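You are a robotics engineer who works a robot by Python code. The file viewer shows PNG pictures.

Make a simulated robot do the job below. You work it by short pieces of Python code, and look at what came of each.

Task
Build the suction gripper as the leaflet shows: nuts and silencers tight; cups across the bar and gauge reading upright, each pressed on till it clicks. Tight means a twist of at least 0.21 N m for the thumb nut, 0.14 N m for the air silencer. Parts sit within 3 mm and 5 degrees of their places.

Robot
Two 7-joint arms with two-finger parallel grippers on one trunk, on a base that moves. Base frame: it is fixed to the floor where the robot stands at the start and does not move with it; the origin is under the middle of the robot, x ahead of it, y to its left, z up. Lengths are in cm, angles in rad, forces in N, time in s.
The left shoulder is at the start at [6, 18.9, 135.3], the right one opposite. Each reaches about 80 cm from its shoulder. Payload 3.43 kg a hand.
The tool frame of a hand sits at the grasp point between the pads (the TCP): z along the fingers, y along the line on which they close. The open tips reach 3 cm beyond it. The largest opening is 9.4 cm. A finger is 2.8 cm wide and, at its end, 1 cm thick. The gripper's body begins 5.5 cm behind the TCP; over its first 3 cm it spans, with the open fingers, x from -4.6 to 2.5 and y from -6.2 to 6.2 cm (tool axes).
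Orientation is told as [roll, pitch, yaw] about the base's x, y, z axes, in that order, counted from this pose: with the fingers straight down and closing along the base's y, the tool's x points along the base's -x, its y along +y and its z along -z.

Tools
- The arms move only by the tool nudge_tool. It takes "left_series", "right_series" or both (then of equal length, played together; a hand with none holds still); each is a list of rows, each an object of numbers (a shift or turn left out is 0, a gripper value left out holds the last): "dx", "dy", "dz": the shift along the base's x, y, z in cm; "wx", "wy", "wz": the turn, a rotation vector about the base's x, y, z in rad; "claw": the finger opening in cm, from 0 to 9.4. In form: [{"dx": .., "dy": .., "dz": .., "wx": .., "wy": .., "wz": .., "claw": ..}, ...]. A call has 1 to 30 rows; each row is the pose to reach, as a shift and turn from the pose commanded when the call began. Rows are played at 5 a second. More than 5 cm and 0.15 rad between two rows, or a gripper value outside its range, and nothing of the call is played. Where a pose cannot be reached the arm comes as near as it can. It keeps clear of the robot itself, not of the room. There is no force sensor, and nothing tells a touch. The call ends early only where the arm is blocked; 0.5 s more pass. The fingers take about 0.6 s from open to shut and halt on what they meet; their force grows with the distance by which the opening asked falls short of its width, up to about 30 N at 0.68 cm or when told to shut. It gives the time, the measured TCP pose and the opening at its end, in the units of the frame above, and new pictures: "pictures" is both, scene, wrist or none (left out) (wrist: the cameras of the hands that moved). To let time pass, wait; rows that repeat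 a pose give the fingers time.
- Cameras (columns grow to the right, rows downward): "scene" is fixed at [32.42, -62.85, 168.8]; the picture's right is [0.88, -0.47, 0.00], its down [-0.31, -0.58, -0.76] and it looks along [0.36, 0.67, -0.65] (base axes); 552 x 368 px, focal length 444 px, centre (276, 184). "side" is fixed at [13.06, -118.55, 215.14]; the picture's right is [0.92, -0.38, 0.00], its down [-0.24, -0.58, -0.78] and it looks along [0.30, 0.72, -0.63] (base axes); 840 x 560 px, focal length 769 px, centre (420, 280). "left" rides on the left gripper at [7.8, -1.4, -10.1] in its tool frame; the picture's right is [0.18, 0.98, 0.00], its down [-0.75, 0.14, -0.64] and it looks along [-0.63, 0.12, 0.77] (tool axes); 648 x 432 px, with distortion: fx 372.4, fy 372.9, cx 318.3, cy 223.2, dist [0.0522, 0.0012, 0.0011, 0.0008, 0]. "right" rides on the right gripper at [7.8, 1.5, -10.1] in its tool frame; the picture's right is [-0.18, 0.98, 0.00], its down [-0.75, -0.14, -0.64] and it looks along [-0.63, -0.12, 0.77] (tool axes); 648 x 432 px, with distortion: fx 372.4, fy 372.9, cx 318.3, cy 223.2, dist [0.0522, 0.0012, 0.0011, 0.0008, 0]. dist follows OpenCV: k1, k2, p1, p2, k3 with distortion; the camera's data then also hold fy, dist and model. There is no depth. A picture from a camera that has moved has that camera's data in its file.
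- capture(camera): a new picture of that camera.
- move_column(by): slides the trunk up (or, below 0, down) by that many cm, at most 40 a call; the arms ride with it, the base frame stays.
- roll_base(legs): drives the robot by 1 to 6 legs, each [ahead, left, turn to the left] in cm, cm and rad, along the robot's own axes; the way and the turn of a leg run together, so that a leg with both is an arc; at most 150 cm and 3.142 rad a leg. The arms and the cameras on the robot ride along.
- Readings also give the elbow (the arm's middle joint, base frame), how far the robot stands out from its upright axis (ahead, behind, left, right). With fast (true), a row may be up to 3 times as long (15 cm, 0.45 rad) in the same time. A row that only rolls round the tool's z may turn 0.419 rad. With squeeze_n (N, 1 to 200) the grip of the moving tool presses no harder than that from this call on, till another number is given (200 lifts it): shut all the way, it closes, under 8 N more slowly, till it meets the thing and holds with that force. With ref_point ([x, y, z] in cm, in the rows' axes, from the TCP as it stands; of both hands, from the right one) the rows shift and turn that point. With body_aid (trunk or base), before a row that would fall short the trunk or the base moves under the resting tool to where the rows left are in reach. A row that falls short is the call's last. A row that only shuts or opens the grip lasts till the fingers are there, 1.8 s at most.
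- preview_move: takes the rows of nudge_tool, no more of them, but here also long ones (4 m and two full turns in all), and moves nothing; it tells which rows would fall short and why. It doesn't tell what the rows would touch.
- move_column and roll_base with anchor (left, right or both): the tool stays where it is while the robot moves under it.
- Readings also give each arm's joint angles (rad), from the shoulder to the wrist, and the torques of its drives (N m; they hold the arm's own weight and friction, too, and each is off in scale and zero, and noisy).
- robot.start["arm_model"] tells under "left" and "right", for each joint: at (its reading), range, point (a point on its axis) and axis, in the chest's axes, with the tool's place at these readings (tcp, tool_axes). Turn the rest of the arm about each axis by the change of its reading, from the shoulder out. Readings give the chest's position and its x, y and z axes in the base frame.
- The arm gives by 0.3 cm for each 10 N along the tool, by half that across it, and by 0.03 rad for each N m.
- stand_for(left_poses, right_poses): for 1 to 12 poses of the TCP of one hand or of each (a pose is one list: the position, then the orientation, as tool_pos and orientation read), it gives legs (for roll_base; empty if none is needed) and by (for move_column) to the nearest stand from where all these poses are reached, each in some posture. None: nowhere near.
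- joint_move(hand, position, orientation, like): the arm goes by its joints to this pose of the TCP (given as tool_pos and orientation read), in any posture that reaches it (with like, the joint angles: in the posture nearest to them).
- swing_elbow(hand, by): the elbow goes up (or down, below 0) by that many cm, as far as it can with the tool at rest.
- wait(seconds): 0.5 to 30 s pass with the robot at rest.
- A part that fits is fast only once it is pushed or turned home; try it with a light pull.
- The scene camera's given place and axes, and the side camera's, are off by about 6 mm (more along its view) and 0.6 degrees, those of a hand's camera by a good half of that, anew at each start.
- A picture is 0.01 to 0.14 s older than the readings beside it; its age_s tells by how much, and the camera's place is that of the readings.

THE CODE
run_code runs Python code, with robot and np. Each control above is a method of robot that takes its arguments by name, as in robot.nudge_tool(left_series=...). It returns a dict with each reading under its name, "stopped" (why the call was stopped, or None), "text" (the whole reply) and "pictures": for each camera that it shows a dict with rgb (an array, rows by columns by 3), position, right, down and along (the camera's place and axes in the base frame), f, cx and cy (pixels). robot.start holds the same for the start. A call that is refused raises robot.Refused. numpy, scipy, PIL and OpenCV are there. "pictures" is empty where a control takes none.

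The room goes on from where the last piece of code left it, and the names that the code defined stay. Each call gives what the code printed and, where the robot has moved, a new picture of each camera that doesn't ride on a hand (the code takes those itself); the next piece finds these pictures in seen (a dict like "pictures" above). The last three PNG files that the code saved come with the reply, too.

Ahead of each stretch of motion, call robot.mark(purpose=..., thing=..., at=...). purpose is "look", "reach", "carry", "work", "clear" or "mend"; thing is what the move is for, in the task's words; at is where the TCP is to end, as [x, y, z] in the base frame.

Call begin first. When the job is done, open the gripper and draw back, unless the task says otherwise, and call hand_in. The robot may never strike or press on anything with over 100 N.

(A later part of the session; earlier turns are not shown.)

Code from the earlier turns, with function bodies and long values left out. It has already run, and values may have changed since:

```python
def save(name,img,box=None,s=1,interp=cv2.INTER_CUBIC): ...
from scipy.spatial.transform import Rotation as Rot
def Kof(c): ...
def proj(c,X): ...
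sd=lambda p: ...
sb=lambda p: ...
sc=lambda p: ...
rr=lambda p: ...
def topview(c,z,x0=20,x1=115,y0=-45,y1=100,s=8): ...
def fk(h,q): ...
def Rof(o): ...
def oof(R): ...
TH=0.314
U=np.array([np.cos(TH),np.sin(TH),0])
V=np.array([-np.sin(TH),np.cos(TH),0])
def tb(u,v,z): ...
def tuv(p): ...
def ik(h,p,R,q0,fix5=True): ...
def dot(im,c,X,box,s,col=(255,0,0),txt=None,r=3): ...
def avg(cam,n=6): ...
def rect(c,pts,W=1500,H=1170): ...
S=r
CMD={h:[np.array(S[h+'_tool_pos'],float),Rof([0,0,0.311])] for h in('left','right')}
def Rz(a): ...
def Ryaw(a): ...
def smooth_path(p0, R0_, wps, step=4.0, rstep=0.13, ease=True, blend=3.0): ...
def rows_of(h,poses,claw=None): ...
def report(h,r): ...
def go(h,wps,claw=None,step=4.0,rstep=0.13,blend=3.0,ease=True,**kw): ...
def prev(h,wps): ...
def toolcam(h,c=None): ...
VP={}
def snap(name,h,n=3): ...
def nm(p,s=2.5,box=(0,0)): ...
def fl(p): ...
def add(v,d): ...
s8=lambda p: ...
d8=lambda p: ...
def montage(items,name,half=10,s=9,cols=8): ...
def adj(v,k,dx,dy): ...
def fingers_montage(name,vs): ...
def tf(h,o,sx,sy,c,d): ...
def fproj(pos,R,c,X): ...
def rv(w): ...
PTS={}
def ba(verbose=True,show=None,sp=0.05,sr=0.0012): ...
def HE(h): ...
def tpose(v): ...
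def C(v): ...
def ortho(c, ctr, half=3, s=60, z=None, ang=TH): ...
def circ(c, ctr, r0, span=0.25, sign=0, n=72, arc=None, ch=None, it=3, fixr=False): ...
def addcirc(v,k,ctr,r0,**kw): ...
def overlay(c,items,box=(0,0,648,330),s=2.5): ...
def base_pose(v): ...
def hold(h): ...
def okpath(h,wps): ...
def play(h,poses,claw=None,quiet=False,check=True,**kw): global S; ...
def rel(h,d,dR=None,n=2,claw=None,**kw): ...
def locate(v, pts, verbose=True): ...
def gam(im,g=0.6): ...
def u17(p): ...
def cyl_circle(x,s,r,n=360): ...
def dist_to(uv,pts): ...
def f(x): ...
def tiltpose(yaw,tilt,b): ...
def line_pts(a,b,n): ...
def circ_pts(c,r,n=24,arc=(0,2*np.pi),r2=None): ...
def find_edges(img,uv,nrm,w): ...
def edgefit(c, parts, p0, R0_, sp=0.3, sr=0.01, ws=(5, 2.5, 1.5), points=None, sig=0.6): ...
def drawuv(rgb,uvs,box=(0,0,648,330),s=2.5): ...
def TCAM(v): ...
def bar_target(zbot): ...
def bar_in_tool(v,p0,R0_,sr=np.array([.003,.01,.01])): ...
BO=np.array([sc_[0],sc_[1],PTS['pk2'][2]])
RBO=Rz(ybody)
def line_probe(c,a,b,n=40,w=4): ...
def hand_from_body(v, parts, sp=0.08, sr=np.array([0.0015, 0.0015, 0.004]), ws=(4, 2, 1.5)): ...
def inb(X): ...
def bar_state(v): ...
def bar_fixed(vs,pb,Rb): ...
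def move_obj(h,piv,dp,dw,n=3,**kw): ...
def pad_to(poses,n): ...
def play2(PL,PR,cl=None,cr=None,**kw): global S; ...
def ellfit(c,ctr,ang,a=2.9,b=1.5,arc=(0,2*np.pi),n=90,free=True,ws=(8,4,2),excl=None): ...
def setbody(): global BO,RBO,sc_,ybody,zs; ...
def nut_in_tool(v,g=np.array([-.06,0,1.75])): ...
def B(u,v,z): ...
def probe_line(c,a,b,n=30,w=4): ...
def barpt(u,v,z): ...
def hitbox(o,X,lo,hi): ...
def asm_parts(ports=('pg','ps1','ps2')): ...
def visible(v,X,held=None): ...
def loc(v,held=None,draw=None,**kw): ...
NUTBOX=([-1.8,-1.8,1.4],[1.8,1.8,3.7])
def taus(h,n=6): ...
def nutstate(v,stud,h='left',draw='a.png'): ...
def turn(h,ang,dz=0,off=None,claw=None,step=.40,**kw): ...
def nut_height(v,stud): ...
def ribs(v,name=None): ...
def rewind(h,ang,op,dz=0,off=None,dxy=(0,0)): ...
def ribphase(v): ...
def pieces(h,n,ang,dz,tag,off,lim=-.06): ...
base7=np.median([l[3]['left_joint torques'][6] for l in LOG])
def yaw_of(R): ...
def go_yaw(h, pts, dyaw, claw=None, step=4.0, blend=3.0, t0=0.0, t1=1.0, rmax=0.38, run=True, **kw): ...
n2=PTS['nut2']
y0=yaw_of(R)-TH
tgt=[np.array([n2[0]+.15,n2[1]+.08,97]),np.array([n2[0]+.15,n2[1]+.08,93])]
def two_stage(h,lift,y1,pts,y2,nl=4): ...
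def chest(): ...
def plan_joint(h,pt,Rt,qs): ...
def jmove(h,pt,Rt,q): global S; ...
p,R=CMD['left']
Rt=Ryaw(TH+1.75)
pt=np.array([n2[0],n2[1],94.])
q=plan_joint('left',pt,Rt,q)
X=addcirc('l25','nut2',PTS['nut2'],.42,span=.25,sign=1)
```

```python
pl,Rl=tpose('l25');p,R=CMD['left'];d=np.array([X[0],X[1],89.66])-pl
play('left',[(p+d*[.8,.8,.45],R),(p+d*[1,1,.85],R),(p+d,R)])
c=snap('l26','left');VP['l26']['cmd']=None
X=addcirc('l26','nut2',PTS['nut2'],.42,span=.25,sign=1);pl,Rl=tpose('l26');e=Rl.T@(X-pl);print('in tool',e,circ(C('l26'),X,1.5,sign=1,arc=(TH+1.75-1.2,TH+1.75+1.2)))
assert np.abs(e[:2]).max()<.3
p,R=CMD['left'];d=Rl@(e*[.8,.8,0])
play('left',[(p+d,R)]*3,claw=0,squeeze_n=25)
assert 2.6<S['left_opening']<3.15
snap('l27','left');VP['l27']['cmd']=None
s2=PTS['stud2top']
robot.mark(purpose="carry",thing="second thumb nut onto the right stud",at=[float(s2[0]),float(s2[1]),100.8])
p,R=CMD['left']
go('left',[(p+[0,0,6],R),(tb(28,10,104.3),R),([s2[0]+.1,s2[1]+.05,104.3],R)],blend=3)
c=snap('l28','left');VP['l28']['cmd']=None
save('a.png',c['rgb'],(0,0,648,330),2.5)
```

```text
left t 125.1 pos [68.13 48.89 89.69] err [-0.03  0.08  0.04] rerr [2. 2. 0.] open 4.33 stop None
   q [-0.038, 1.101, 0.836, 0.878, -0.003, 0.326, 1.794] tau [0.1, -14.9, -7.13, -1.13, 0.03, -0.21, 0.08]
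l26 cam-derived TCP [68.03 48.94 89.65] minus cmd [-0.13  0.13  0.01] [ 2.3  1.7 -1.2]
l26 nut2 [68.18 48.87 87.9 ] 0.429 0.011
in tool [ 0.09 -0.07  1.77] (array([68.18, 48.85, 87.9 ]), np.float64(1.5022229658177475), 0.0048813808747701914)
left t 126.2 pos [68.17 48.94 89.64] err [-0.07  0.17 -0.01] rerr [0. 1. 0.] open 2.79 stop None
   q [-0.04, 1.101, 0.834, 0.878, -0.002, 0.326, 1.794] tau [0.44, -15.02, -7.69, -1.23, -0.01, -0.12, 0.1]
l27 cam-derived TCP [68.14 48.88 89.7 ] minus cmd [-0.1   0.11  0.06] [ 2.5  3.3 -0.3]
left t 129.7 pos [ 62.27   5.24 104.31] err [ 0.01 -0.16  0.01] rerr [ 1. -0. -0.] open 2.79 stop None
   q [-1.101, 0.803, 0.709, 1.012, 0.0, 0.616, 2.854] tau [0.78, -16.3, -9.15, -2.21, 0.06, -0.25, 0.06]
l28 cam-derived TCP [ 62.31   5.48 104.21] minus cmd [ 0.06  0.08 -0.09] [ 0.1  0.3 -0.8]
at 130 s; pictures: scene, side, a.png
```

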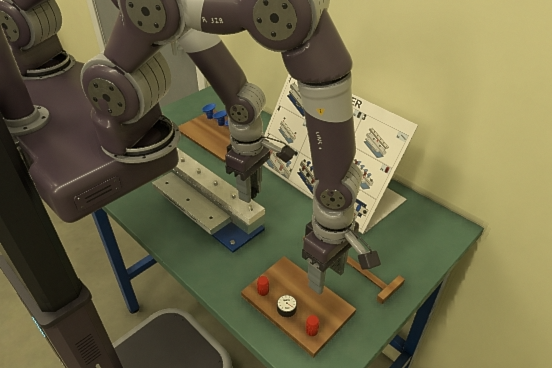

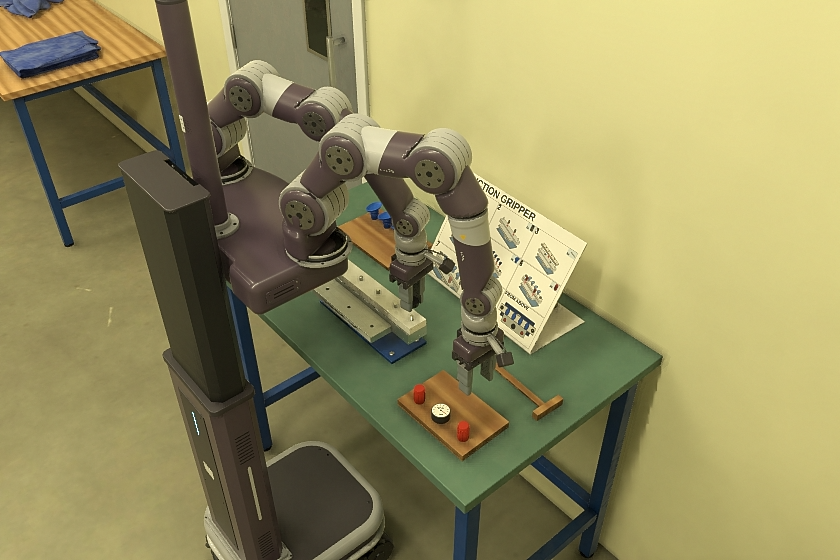

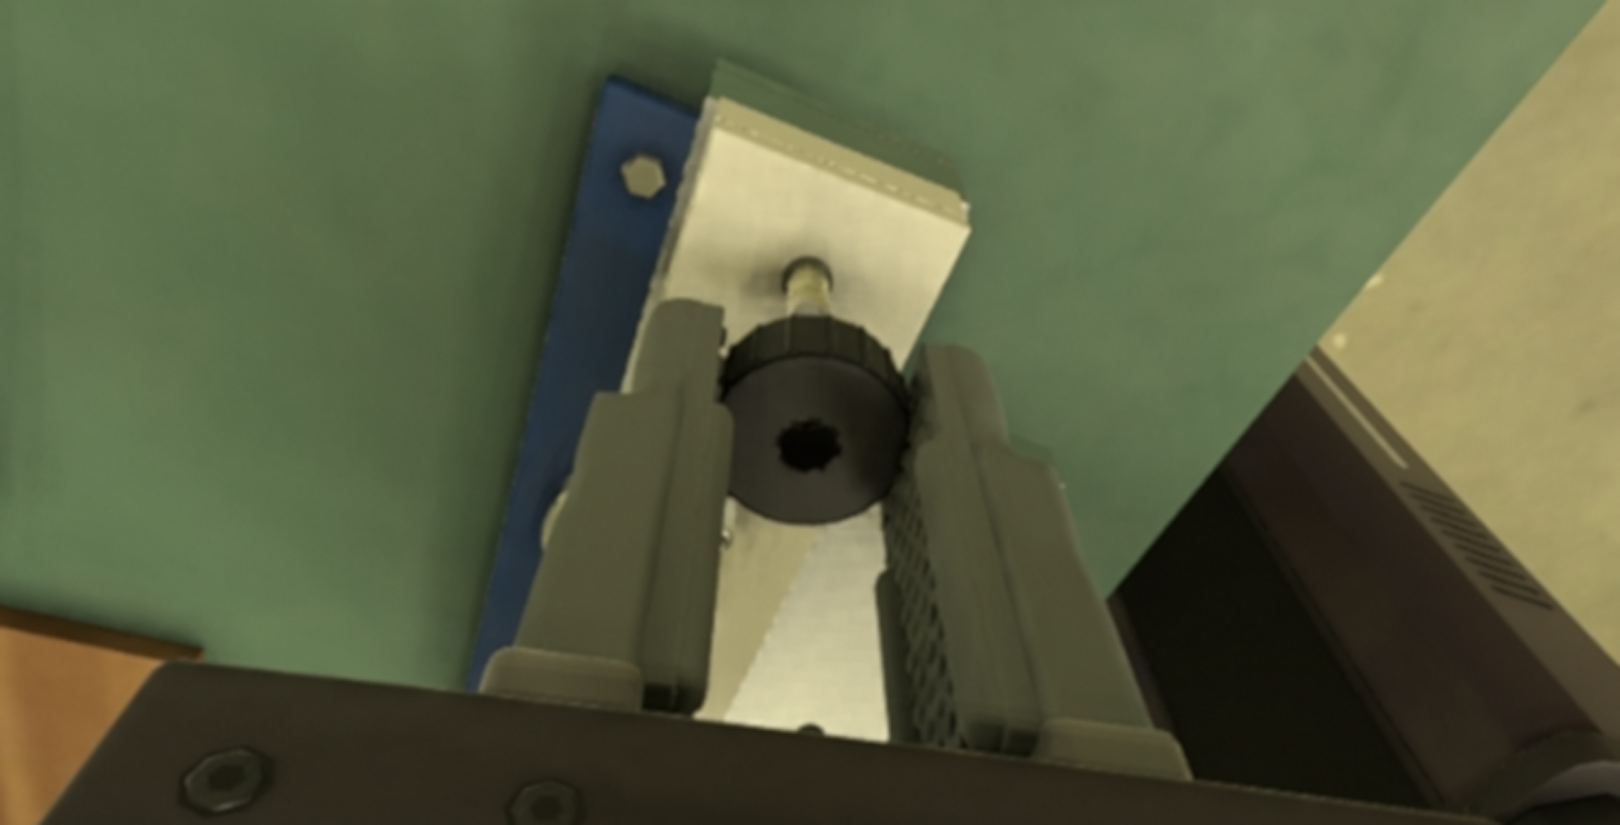

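```python
nt=nut_in_tool('l28',np.array([0.03,0,1.78]));nut_in_tool('l27',np.array([0.03,0,1.78]))
pl,Rl=loc('l28',NUTBOX,None,sp=.12);s2=PTS['stud2top']
print('nut bottom - stud',pl+Rl@(nt+[0,0,1.6])-s2,Rl[:2,2]*1000)
c=C('l28');W=lambda X:np.array(X)@RBO.T+BO
items=[proj(c,W(circ_pts([0,-16,1.8],.36,24)[0])),proj(c,W(circ_pts([0,-16,3.19],.36,24)[0])),proj(c,W(np.array([[2.8,-18,0],[-2.8,-18,0],barpt(2.5,-18,1.8),barpt(-2.5,-18,1.8)]))),proj(c,W(circ_pts(barpt(0,-16,1.8),.47,24)[0]))]
save('a.png',drawuv(c['rgb'],items,(260,20,400,140),10))
```

```text
nut hole [ 0.   -0.01  1.78] 0.448 rim [0.02 0.   1.78] 0.008
 nut hole [-0.01  0.    1.78] 0.437 rim [0.   0.   1.78] 0.006
  hand fit n 53 / 53 med 0.17 d [-0.12 -0.01 -0.08] [ 0.1 -0.  -1.4] sd [0.02 0.02 0.06] [1.5 1.5 2.1]
nut bottom - stud [0.02 0.   2.63] [0.11 0.83]
at 130 s; pictures: a.png
```

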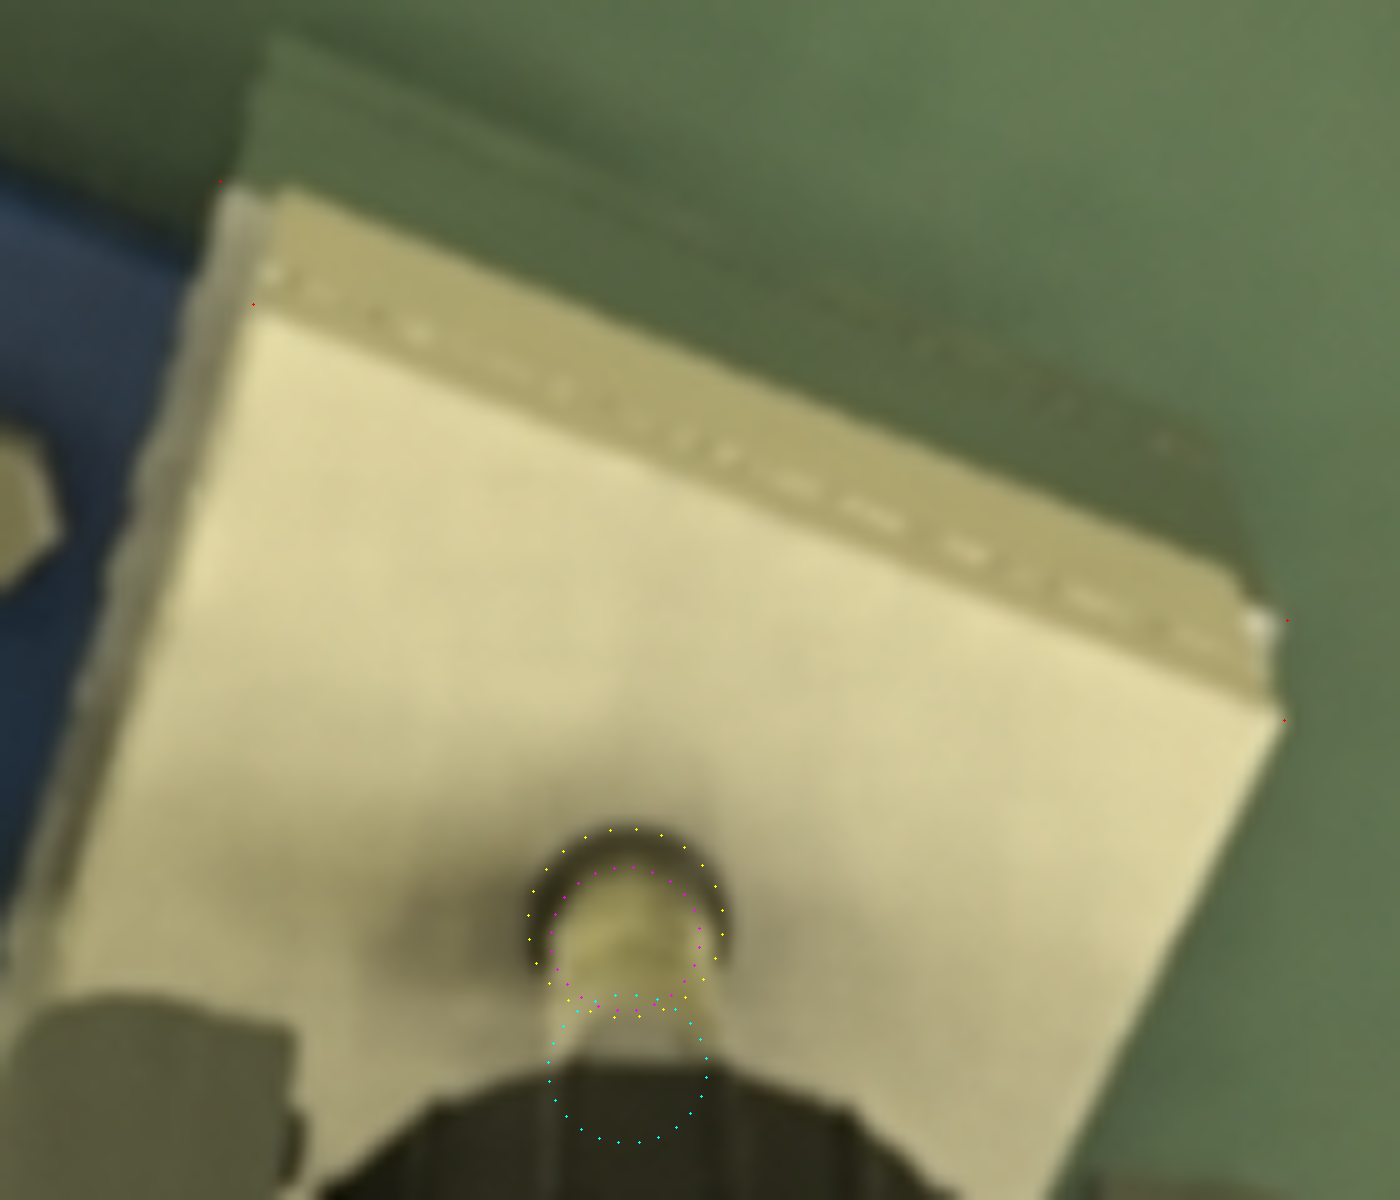

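```python
PTS['stud2c']=PTS['stud2top']-.03*U
def nutstate(v,stud,h='left',draw='a.png'):
    snap(v,h);VP[v]['cmd']=None
    pl,Rl=loc(v,NUTBOX,draw,sp=.12);n_=nut_in_tool(v,nt.copy());e=pl+Rl@(nt+[0,0,1.6])-PTS[stud]
    print('nut bottom - stud',e,'tilt',Rl[:2,2]*1000,'true-cmd',pl-CMD[h][0]);return e
p,R=CMD['left'];d=np.array([-.04,-.01,-2.3])
play('left',[(p+d*[.8,.8,.45],R),(p+d*[1,1,.85],R),(p+d,R)])
e=nutstate('l29','stud2c')
```

```text
left t 130.6 pos [ 62.26   5.29 102.  ] err [ 0.04 -0.1   0.  ] rerr [ 1. -0. -0.] open 2.79 stop None
   q [-1.103, 0.873, 0.703, 0.974, 0.002, 0.59, 2.855] tau [0.39, -16.16, -9.16, -2.18, -0.07, -0.2, 0.15]
l29 cam-derived TCP [ 62.11   5.28 102.  ] minus cmd [-0.1 -0.1  0. ] [ 1.3  0.4 -1.1]
  hand fit n 44 / 44 med 0.22 d [-0.09  0.03 -0.08] [ 0.2 -0.1 -1.4] sd [0.02 0.02 0.06] [1.5 1.5 2.5]
 nut hole [ 0.   -0.02  1.78] 0.451 rim [0.02 0.01 1.78] 0.009
nut bottom - stud [-0.02 -0.02  0.37] tilt [0.15 1.5 ] true-cmd [-0.12 -0.07 -0.08]
at 131 s; pictures: scene, side, a.png
```

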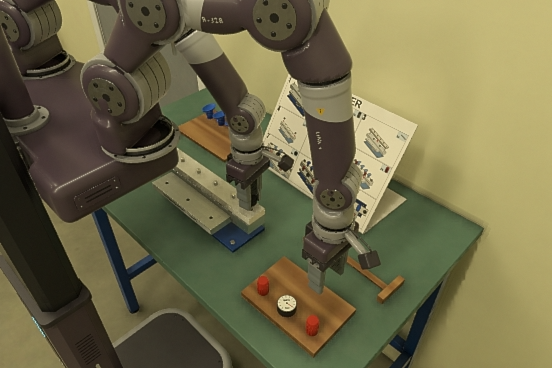

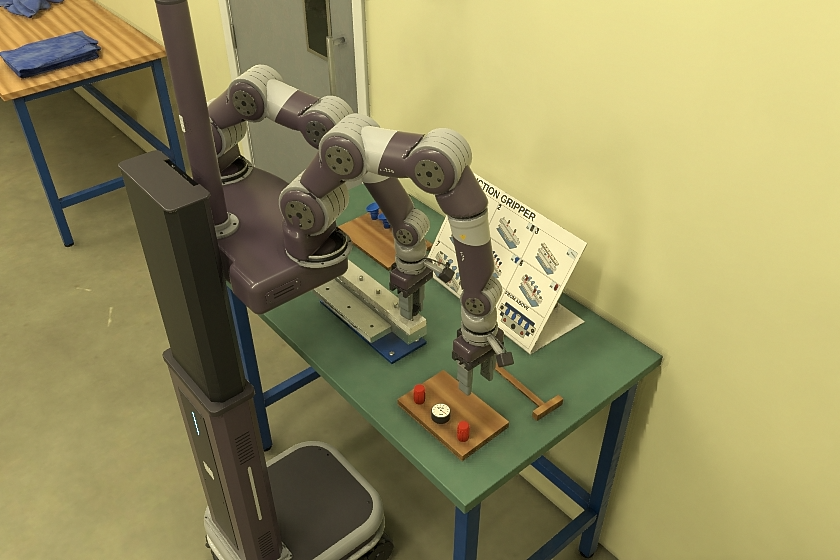

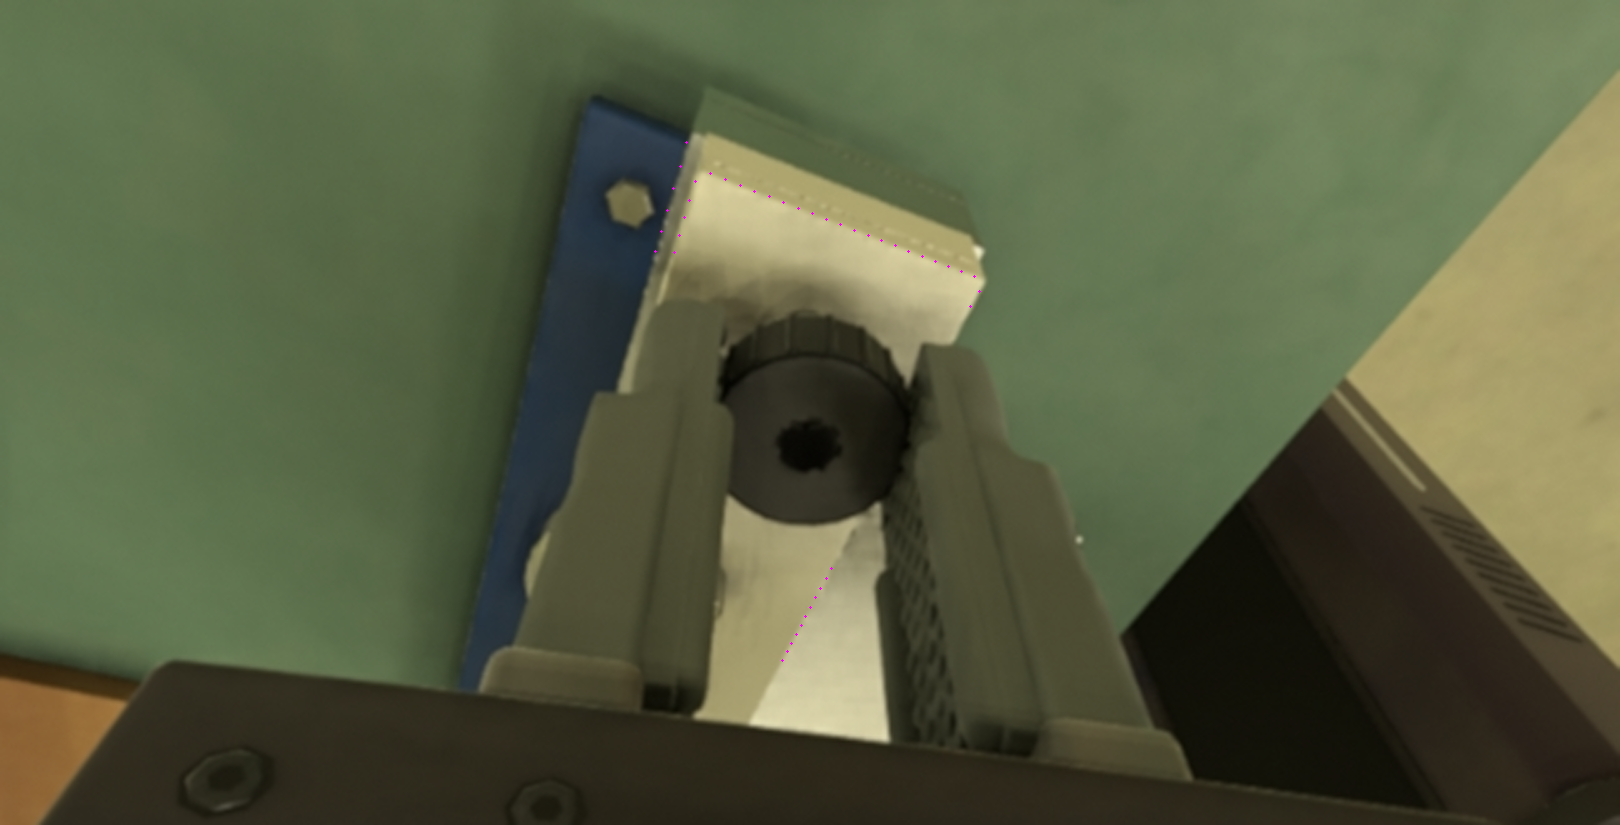

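```python
p,R=CMD['left'];d=np.array([.02,.02,-.78])
play('left',[(p+d*[1,1,.3],R),(p+d*[1,1,.65],R),(p+d,R)])
e=nutstate('l30','stud2c')
assert e[2]<-.25 and S['left_joint torques'][1]<-14
p,R=CMD['left'];d=np.array([-e[0]*.7,-e[1]*.7,-.78-e[2]-.2])
play('left',[(p+d*[1,1,.5],R),(p+d,R)])
e=nutstate('l31','stud2c')
```

```text
left t 131.6 pos [ 62.25   5.43 101.34] err [0.01 0.02 0.12] rerr [0. 1. 0.] open 2.79 stop None
   q [-1.1, 0.895, 0.702, 0.962, 0.003, 0.585, 2.85] tau [1.19, -16.56, -9.62, -2.24, -0.12, -0.43, 0.1]
l30 cam-derived TCP [ 62.14   5.44 101.25] minus cmd [-0.09  0.03  0.03] [ 2.   2.8 -0.2]
  hand fit n 41 / 41 med 0.28 d [-0.06 -0.02 -0.11] [ 0.1 -0.1 -2.7] sd [0.02 0.02 0.07] [1.5 1.5 2.9]
 nut hole [ 0.   -0.02  1.78] 0.456 rim [0.02 0.01 1.78] 0.01
nut bottom - stud [ 0.02  0.07 -0.37] tilt [-1.91  1.31] true-cmd [-0.09  0.   -0.04]
left t 132.2 pos [ 62.13   5.47 100.83] err [-0.09  0.11  0.22] rerr [2. 2. 0.] open 2.81 stop None
   q [-1.103, 0.913, 0.7, 0.951, 0.002, 0.579, 2.854] tau [0.32, -14.53, -8.96, -2.98, 0.01, -0.83, 0.04]
l31 cam-derived TCP [ 62.22   5.34 100.75] minus cmd [-0.01 -0.02  0.14] [ 0.5  2.3 -1.5]
  hand fit n 40 / 40 med 0.19 d [-0.08 -0.02 -0.11] [ 0.1 -0.1 -2. ] sd [0.02 0.02 0.06] [1.5 1.5 2.9]
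 nut hole [-0.04 -0.    1.78] 0.448 rim [0.   0.   1.78] 0.009
nut bottom - stud [-0.03  0.05 -0.87] tilt [-2.21  1.39] true-cmd [-0.13  0.03  0.07]
at 132 s; pictures: scene, side, a.png
```

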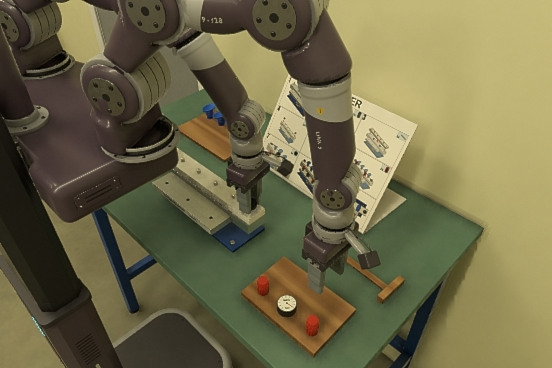

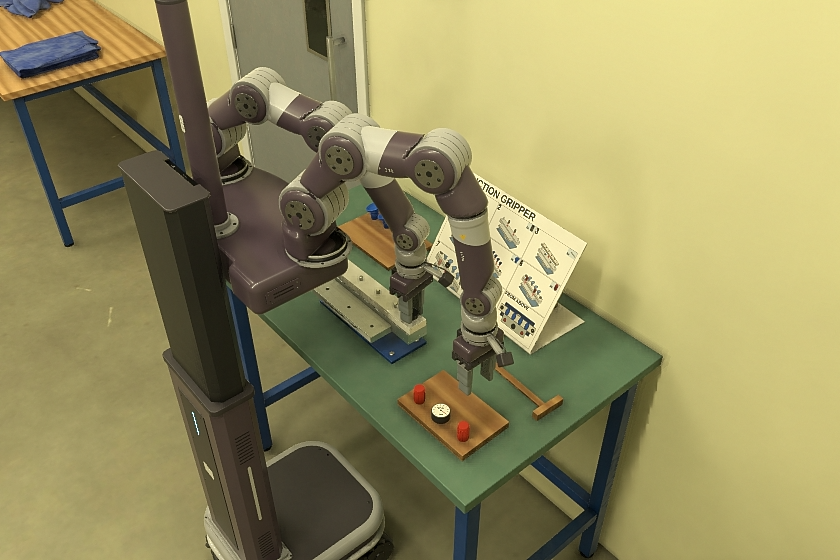

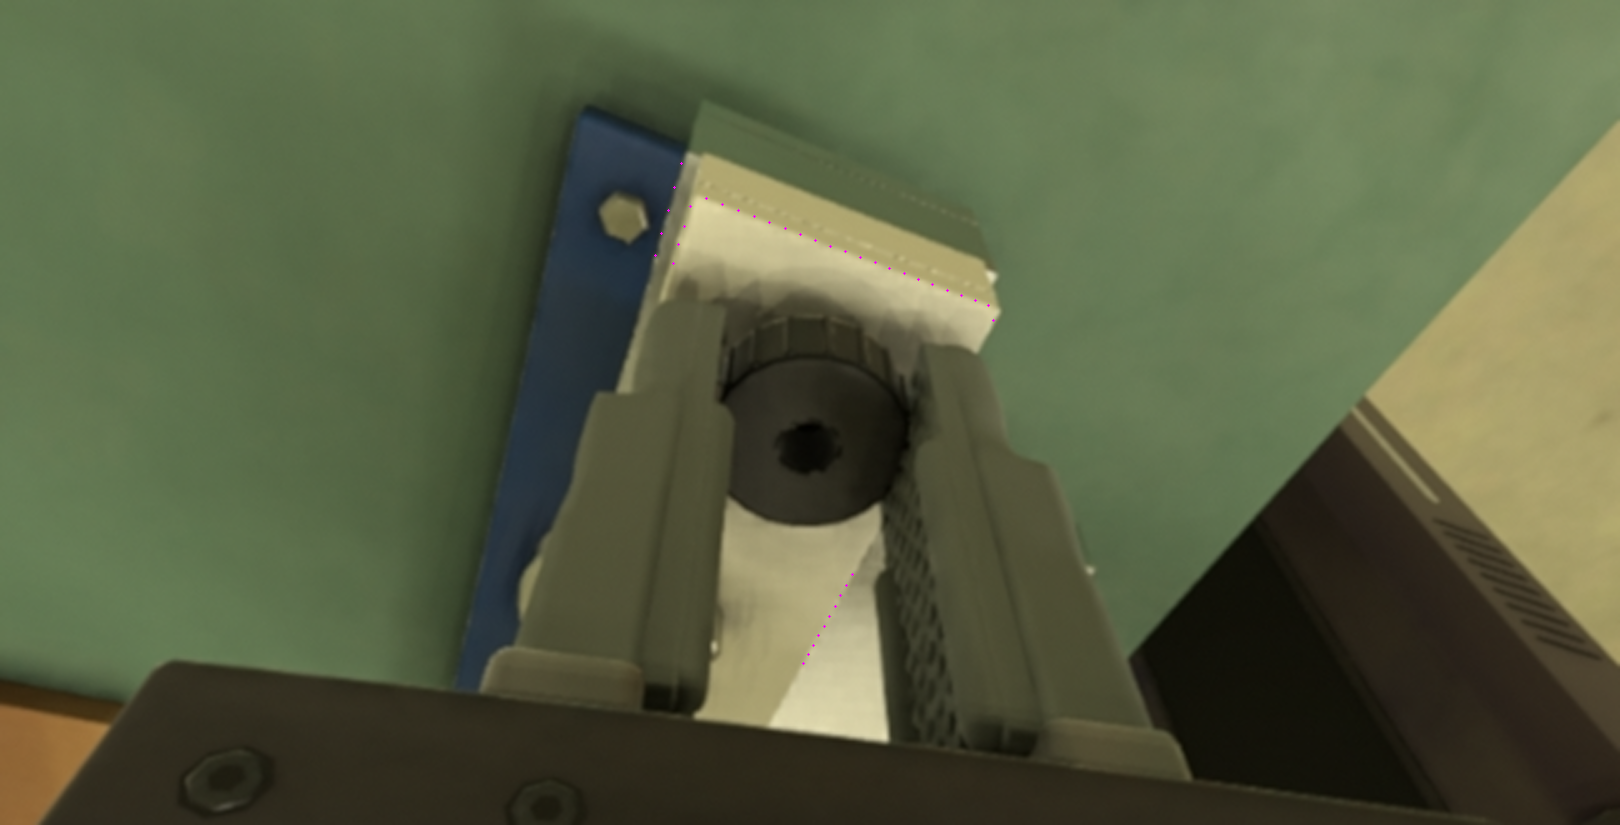

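```python
robot.mark(purpose="work",thing="second thumb nut, screw it down",at=[float(x) for x in CMD['left'][0]-[0,0,.6]])
nut_height('l31','stud2c')
def nh(v,stud):
    pl,Rl=loc(v,NUTBOX,'a.png',sp=.12);nut_height(v,stud);return pl
p,R=CMD['left'];shift=.04*(-.44*U+.9*V)
n=15;w=np.ones(n);w[0]=w[-1]=.6;t=np.cumsum(w)/w.sum()
play('left',[(p+shift*min(1,4*s)+[0,0,-.15*s],R@Rz(5.7*s)) for s in t],squeeze_n=16)
snap('l32','left');VP['l32']['cmd']=None;nh('l32','stud2c');print('slip',ribphase('l32')-ribphase('l31'))
rewind('left',5.7,3.9,dz=.1)
snap('l33','left');VP['l33']['cmd']=None;pl=nh('l33','stud2c');print(pl-PTS['stud2c'])
```

```text
nut top over bar [np.float64(2.204), np.float64(2.271)] lateral [-0. -0.] z in tool 1.69
Traceback (most recent call last):
  File "code93", line 8, in <module>
    play('left',[(p+shift*min(1,4*s)+[0,0,-.15*s],R@Rz(5.7*s)) for s in t],squeeze_n=16)
    ~~~~^^^^^^^^^^^^^^^^^^^^^^^^^^^^^^^^^^^^^^^^^^^^^^^^^^^^^^^^^^^^^^^^^^^^^^^^^^^^^^^^
  File "code23", line 7, in play
    if 'fall short' in t: raise RuntimeError(t)
                          ^^^^^^^^^^^^^^^^^^^^^
RuntimeError: left hand would fall short: row 9, 10, 11, 12, 13, 14, 15 (row 9: joint 7 at its end (1 is at the shoulder); short by 0.2 cm and 2.601 rad; another posture of the arm reaches the last pose; with body_aid the robot looks for a place from which the rows are in reach)
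at 132 s; pictures: scene, side
```

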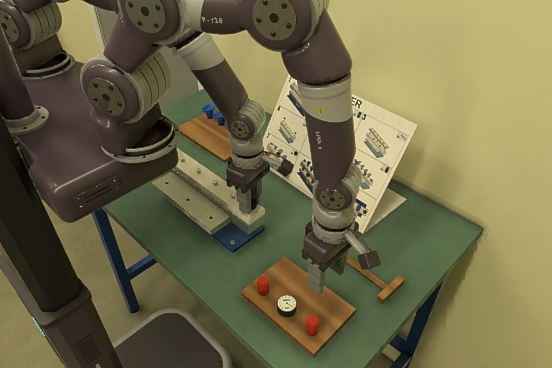

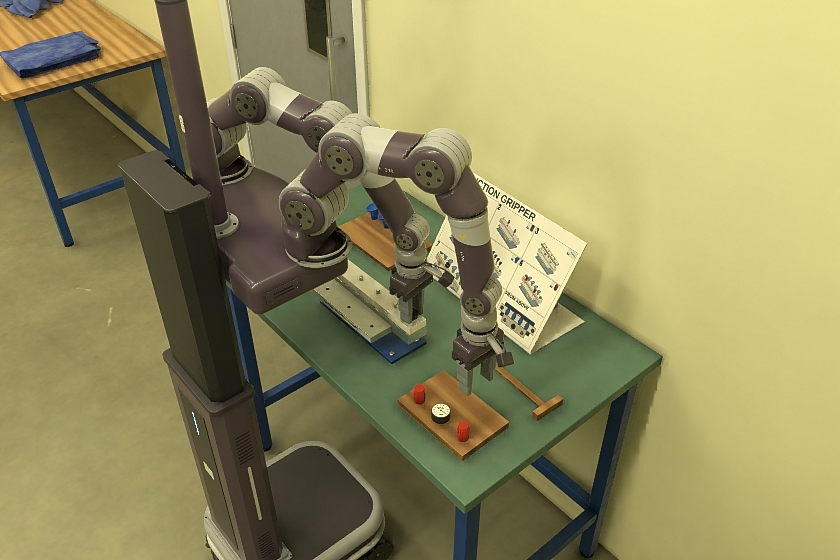

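```python
def rows_of(h,poses,claw=None):
    p0,Rc=CMD[h];rows=[];wp=np.zeros(3)
    for i,(p,R) in enumerate(poses):
        d=p-p0;w=Rot.from_matrix(R@Rc.T).as_rotvec();a=np.linalg.norm(w)
        if a>1e-6:
            alt=w/a*(a-2*np.pi)
            if np.linalg.norm(alt-wp)<np.linalg.norm(w-wp): w=alt
        wp=w
        row=dict(dx=float(d[0]),dy=float(d[1]),dz=float(d[2]),wx=float(w[0]),wy=float(w[1]),wz=float(w[2]))
        if claw is not None:
            c=claw[i] if hasattr(claw,'__len__') else claw
            if c is not None: row['claw']=float(c)
        rows.append(row)
    return rows
play('left',[(p+shift*min(1,4*s)+[0,0,-.15*s],R@Rz(5.7*s)) for s in t],squeeze_n=16)
snap('l32','left');VP['l32']['cmd']=None;nh('l32','stud2c');print('slip',ribphase('l32')-ribphase('l31'))
rewind('left',5.7,3.9,dz=.1)
snap('l33','left');VP['l33']['cmd']=None;pl=nh('l33','stud2c');print(pl-PTS['stud2c'])
```

```text
left t 135.8 pos [ 62.22   5.37 100.67] err [ 0.02 -0.01  0.21] rerr [ 5.  2. -0.] open 2.81 stop None
   q [-1.105, 0.916, 0.688, 0.96, -0.003, 0.581, -2.838] tau [-0.24, -13.96, -8.67, -2.54, 0.07, -0.56, 0.03]
l32 cam-derived TCP [ 62.13   5.38 100.67] minus cmd [-0.07 -0.01  0.21] [ 4.6  1.1 -1.1]
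  hand fit n 115 / 116 med 0.17 d [-0.04 -0.05 -0.07] [0.3 1.4 0.1] sd [0.01 0.01 0.04] [1.4 1.9 0.9]
 nut top over bar [np.float64(2.039), np.float64(2.093)] lateral [-0.   -0.01] z in tool 1.77
slip 0.03198614793400861
left t 140.0 pos [ 62.09   5.37 100.59] err [-0.11 -0.01  0.03] rerr [-4.  1.  5.] open 3.9 stop None
   q [-1.101, 0.911, 0.691, 0.97, 0.009, 0.567, 2.852] tau [0.13, -16.62, -9.0, -1.89, 0.09, -0.1, 0.12]
l33 cam-derived TCP [ 62.15   5.42 100.51] minus cmd [-0.05  0.03 -0.05] [-3.8  3.3  6. ]
  hand fit n 37 / 38 med 0.22 d [-0.03  0.01 -0.1 ] [ 0.  -0.1 -4.3] sd [0.02 0.02 0.07] [1.5 1.5 3.7]
 nut top over bar [np.float64(2.13), np.float64(2.159)] lateral [0. 0.] z in tool 1.53
[-0.04  0.06  2.28]
at 140 s; pictures: scene, side, a.png
```

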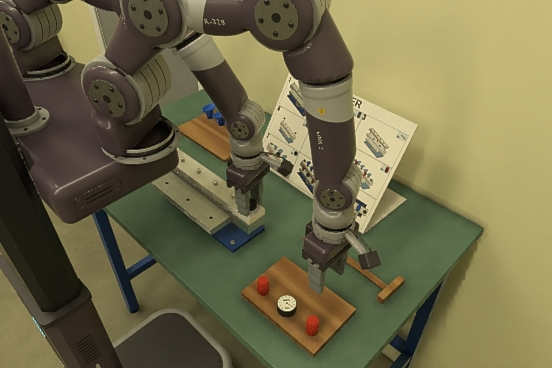

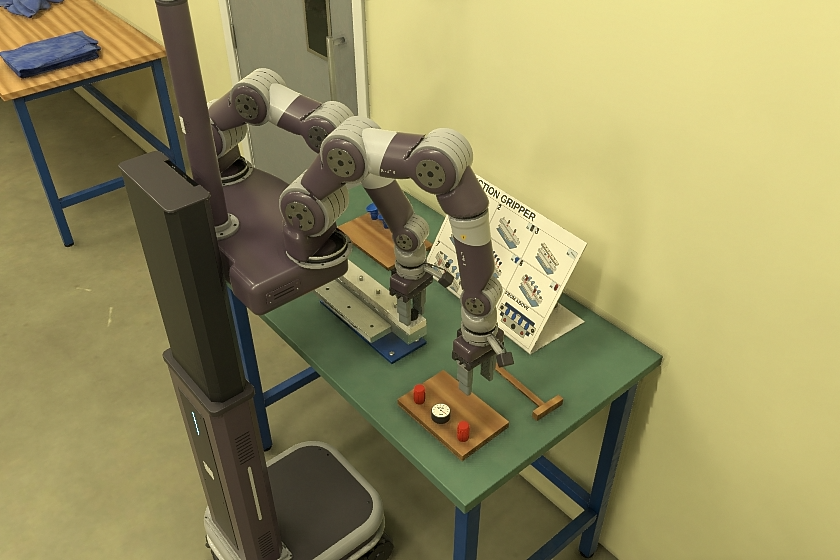

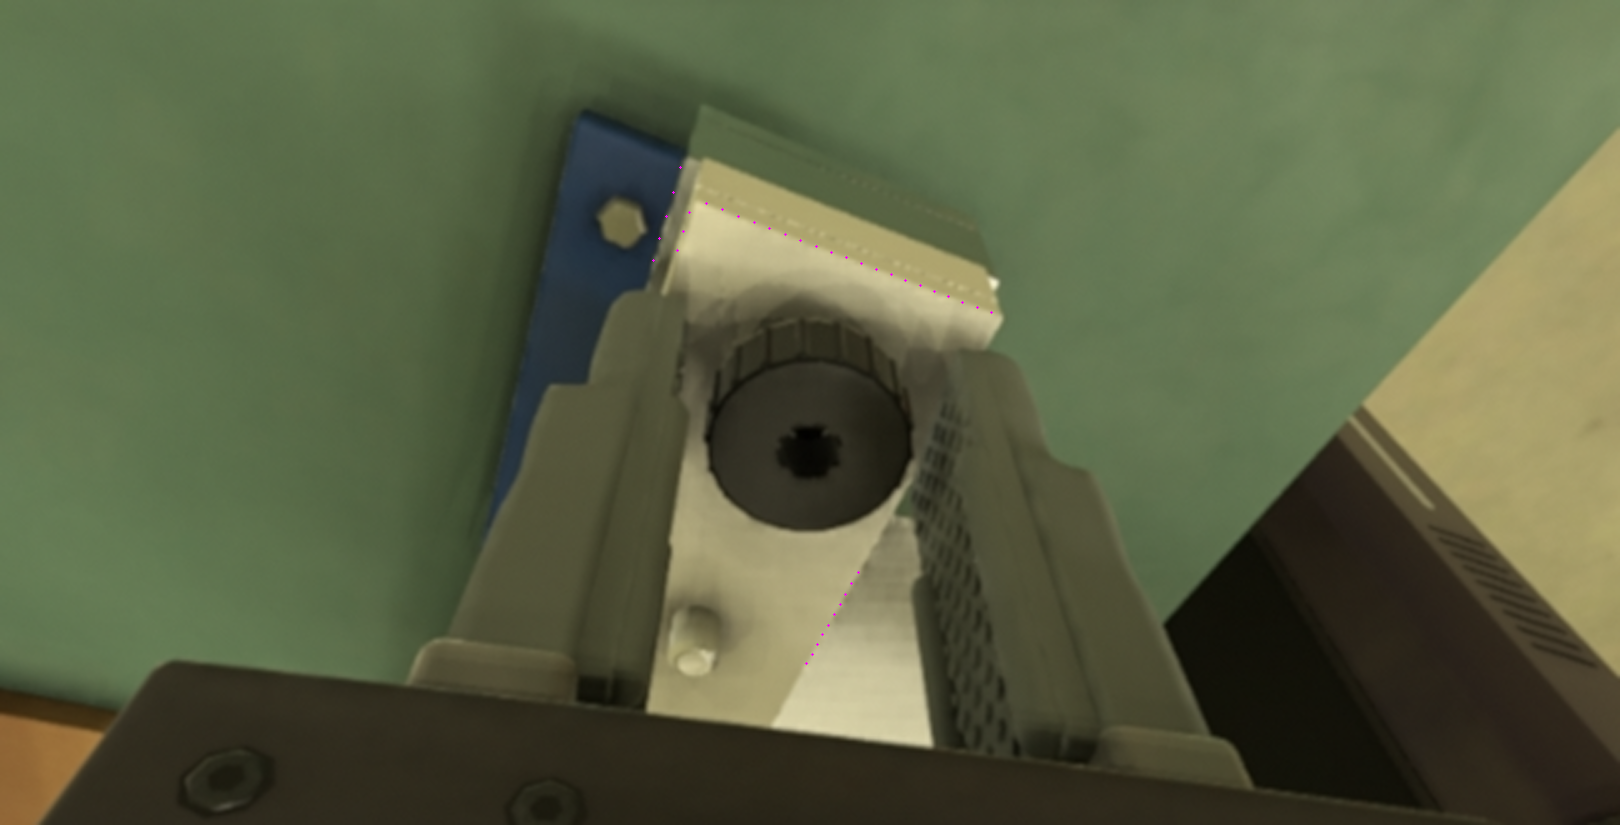

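```python
for k in range(3):
    p,R=CMD['left'];d=np.array([.015,-.02,.04 if k==0 else 0])
    play('left',[(p+d,R)]*2,claw=0,squeeze_n=14,quiet=True)
    v0=f'l34_{k}a';snap(v0,'left');VP[v0]['cmd']=None
    turn('left',-5.7,dz=-.13)
    v=f'l34_{k}b';snap(v,'left');VP[v]['cmd']=None;nh(v,'stud2c');sl=(ribphase(v)-ribphase(v0)+np.pi/18)%(np.pi/9)-np.pi/18;print('  slip',sl)
    if abs(sl)>.06 or S['left_joint torques'][6]<-.04: print('seated?');break
    rewind('left',5.7,3.9,dz=.02)
```

```text
l34_0a cam-derived TCP [ 62.14   5.46 100.59] minus cmd [-0.07  0.1  -0.01] [-1.8  2.2 -1.6]
left t 144.7 pos [ 62.08   5.21 100.47] err [-0.13 -0.15 -0.  ] rerr [ 2.  4. -1.] open 2.91 stop None
   q [-1.1, 0.916, 0.689, 0.962, 0.009, 0.579, -2.854] tau [1.36, -16.11, -9.91, -2.72, -0.42, -0.43, 0.04]
l34_0b cam-derived TCP [ 62.03   5.44 100.4 ] minus cmd [-0.18  0.07 -0.07] [ 2.7  6.7 -2. ]
  hand fit n 112 / 113 med 0.2 d [ 0.05  0.03 -0.06] [-0.   3.3  0.1] sd [0.01 0.01 0.04] [1.4 2.6 0.9]
 nut top over bar [np.float64(1.94), np.float64(1.997)] lateral [0.   0.01] z in tool 1.65
  slip 0.0056050325049161465
left t 148.8 pos [ 62.13   5.23 100.45] err [-0.08 -0.13 -0.04] rerr [2. 1. 8.] open 3.92 stop None
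   q [-1.101, 0.932, 0.646, 1.002, 0.003, 0.564, 2.861] tau [0.01, -16.3, -9.14, -2.04, -0.02, -0.16, 0.08]
l34_1a cam-derived TCP [ 62.01   5.34 100.34] minus cmd [-0.21 -0.   -0.15] [ 1.4  0.2 -0.5]
left t 153.6 pos [ 62.16   5.3  100.3 ] err [-0.07 -0.04 -0.06] rerr [ 2. -0. -0.] open 2.92 stop None
   q [-1.103, 0.948, 0.611, 1.031, -0.002, 0.552, -2.841] tau [1.44, -17.04, -9.74, -2.7, -0.3, -0.54, 0.06]
l34_1b cam-derived TCP [ 62.06   5.44 100.28] minus cmd [-0.16  0.09 -0.08] [ 3.3 -2.   1.2]
  hand fit n 112 / 113 med 0.21 d [ 0.   -0.02 -0.  ] [0.  2.4 2. ] sd [0.01 0.01 0.04] [1.4 2.4 0.9]
 nut top over bar [np.float64(1.855), np.float64(2.082)] lateral [0.   0.01] z in tool 1.65
  slip -0.007523429845616714
left t 157.7 pos [ 62.15   5.28 100.34] err [-0.08 -0.06 -0.04] rerr [-1. -0.  3.] open 3.91 stop None
   q [-1.103, 0.955, 0.588, 1.051, 0.0, 0.545, 2.857] tau [0.61, -15.98, -9.23, -2.45, -0.06, -0.22, 0.09]
l34_2a cam-derived TCP [ 62.13   5.37 100.42] minus cmd [-0.11  0.04  0.04] [3.7 2.2 2.6]
left t 162.5 pos [ 62.26   5.26 100.27] err [ 0.02 -0.06  0.02] rerr [ 1.  5. -1.] open 2.72 stop None
   q [-1.101, 0.97, 0.565, 1.063, 0.005, 0.545, -2.85] tau [1.02, -14.76, -8.7, -1.76, -0.38, 0.0, 0.05]
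l34_2b cam-derived TCP [ 62.24   5.29 100.27] minus cmd [-0.   -0.03  0.02] [ 1.7  4.  -1.3]
  hand fit n 103 / 103 med 0.18 d [-0.06  0.05 -0.05] [-0.   1.1  0.8] sd [0.02 0.01 0.04] [1.4 1.8 1. ]
 nut top over bar [np.float64(1.715), np.float64(1.651)] lateral [0.   0.01] z in tool 1.72
  slip 0.003547712956708804
left t 166.6 pos [ 62.18   5.3  100.45] err [-0.06 -0.02  0.18] rerr [3. 6. 3.] open 3.94 stop None
   q [-1.101, 0.976, 0.55, 1.073, 0.003, 0.546, 2.855] tau [0.12, -15.9, -9.49, -2.3, 0.04, -0.04, 0.14]
at 167 s; pictures: scene, side, a.png
```

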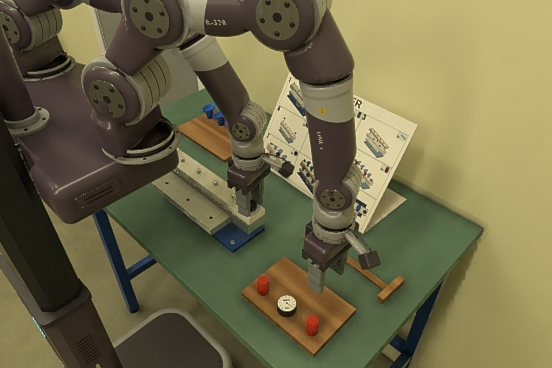

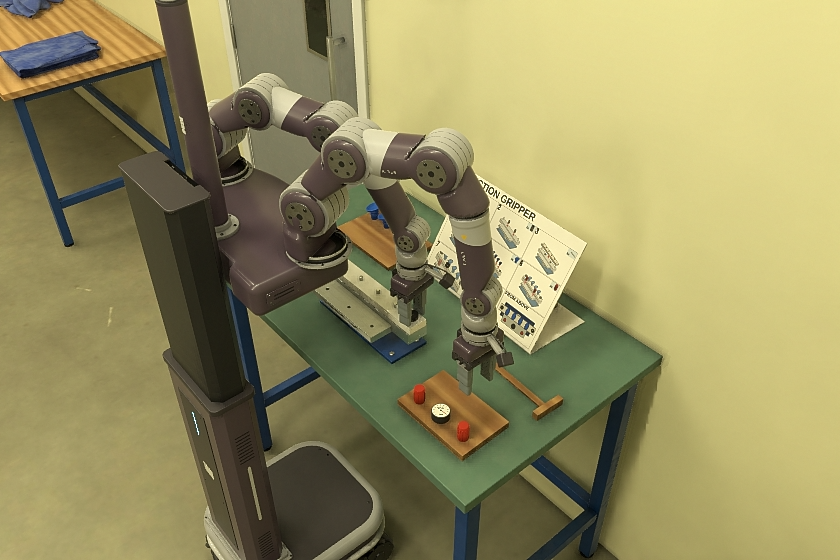

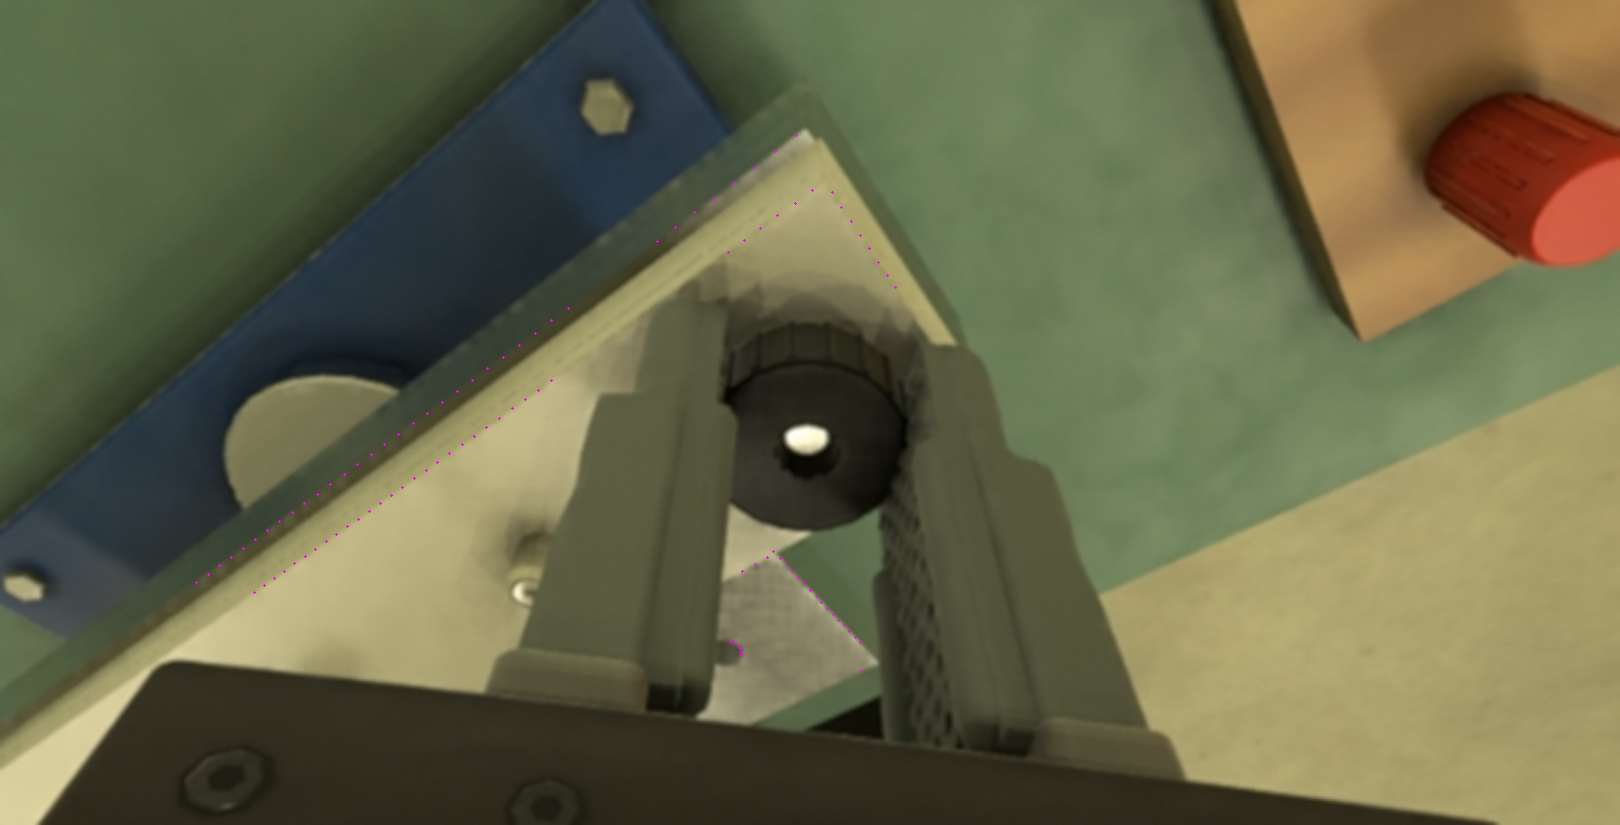

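```python
robot.mark(purpose="work",thing="second thumb nut, tighten",at=[float(x) for x in CMD['left'][0]])
play('left',[hold('left')],claw=0,squeeze_n=22,quiet=True)
snap('l35','left');VP['l35']['cmd']=None;ph0=ribphase('l35');tot=0
for i,a in enumerate([2.0]+[.5]*7):
    if i and tw<-.1: a=.15
    turn('left',-a,dz=-.02*a,quiet=True);tot+=a;v=f'l36_{i}';snap(v,'left');VP[v]['cmd']=None
    ph=ribphase(v);tw=S['left_joint torques'][6]-base7
    print(' turned',round(tot,2),'slip',round((ph-ph0+np.pi/18)%(np.pi/9)-np.pi/18,3),'twist',round(tw,2),'open',S['left_opening'],'q7',S['left_joint angles'][6]);ph0=ph
    if tw<-.32: break
nh(v,'stud2c')
```

```text
l35 cam-derived TCP [ 62.17   5.29 100.3 ] minus cmd [-0.07 -0.04  0.03] [-0.9  0.5 -0.9]
l36_0 cam-derived TCP [ 62.12   5.33 100.3 ] minus cmd [-0.12  0.01  0.07] [ 1.4 -0.2 -2.6]
 turned 2.0 slip 0.005 twist -0.06 open 2.83 q7 0.853
l36_1 cam-derived TCP [ 62.23   5.39 100.21] minus cmd [-0.01  0.07 -0.01] [-0.7  1.3 -0.2]
 turned 2.5 slip 0.129 twist 0.05 open 2.75 q7 0.353
l36_2 cam-derived TCP [ 62.22   5.28 100.22] minus cmd [-0.02 -0.05  0.01] [-0.2  5.1 11.7]
 turned 3.0 slip 0.164 twist -0.41 open 2.82 q7 -0.143
  hand fit n 28 / 29 med 0.05 d [-0.05 -0.02  0.05] [0.  0.  0.2] sd [0.04 0.12 0.04] [1.5 1.5 3. ]
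 nut top over bar [np.float64(1.82), np.float64(1.779)] lateral [-0.04 -0.05] z in tool 1.72
at 170 s; pictures: scene, side, a.png
```

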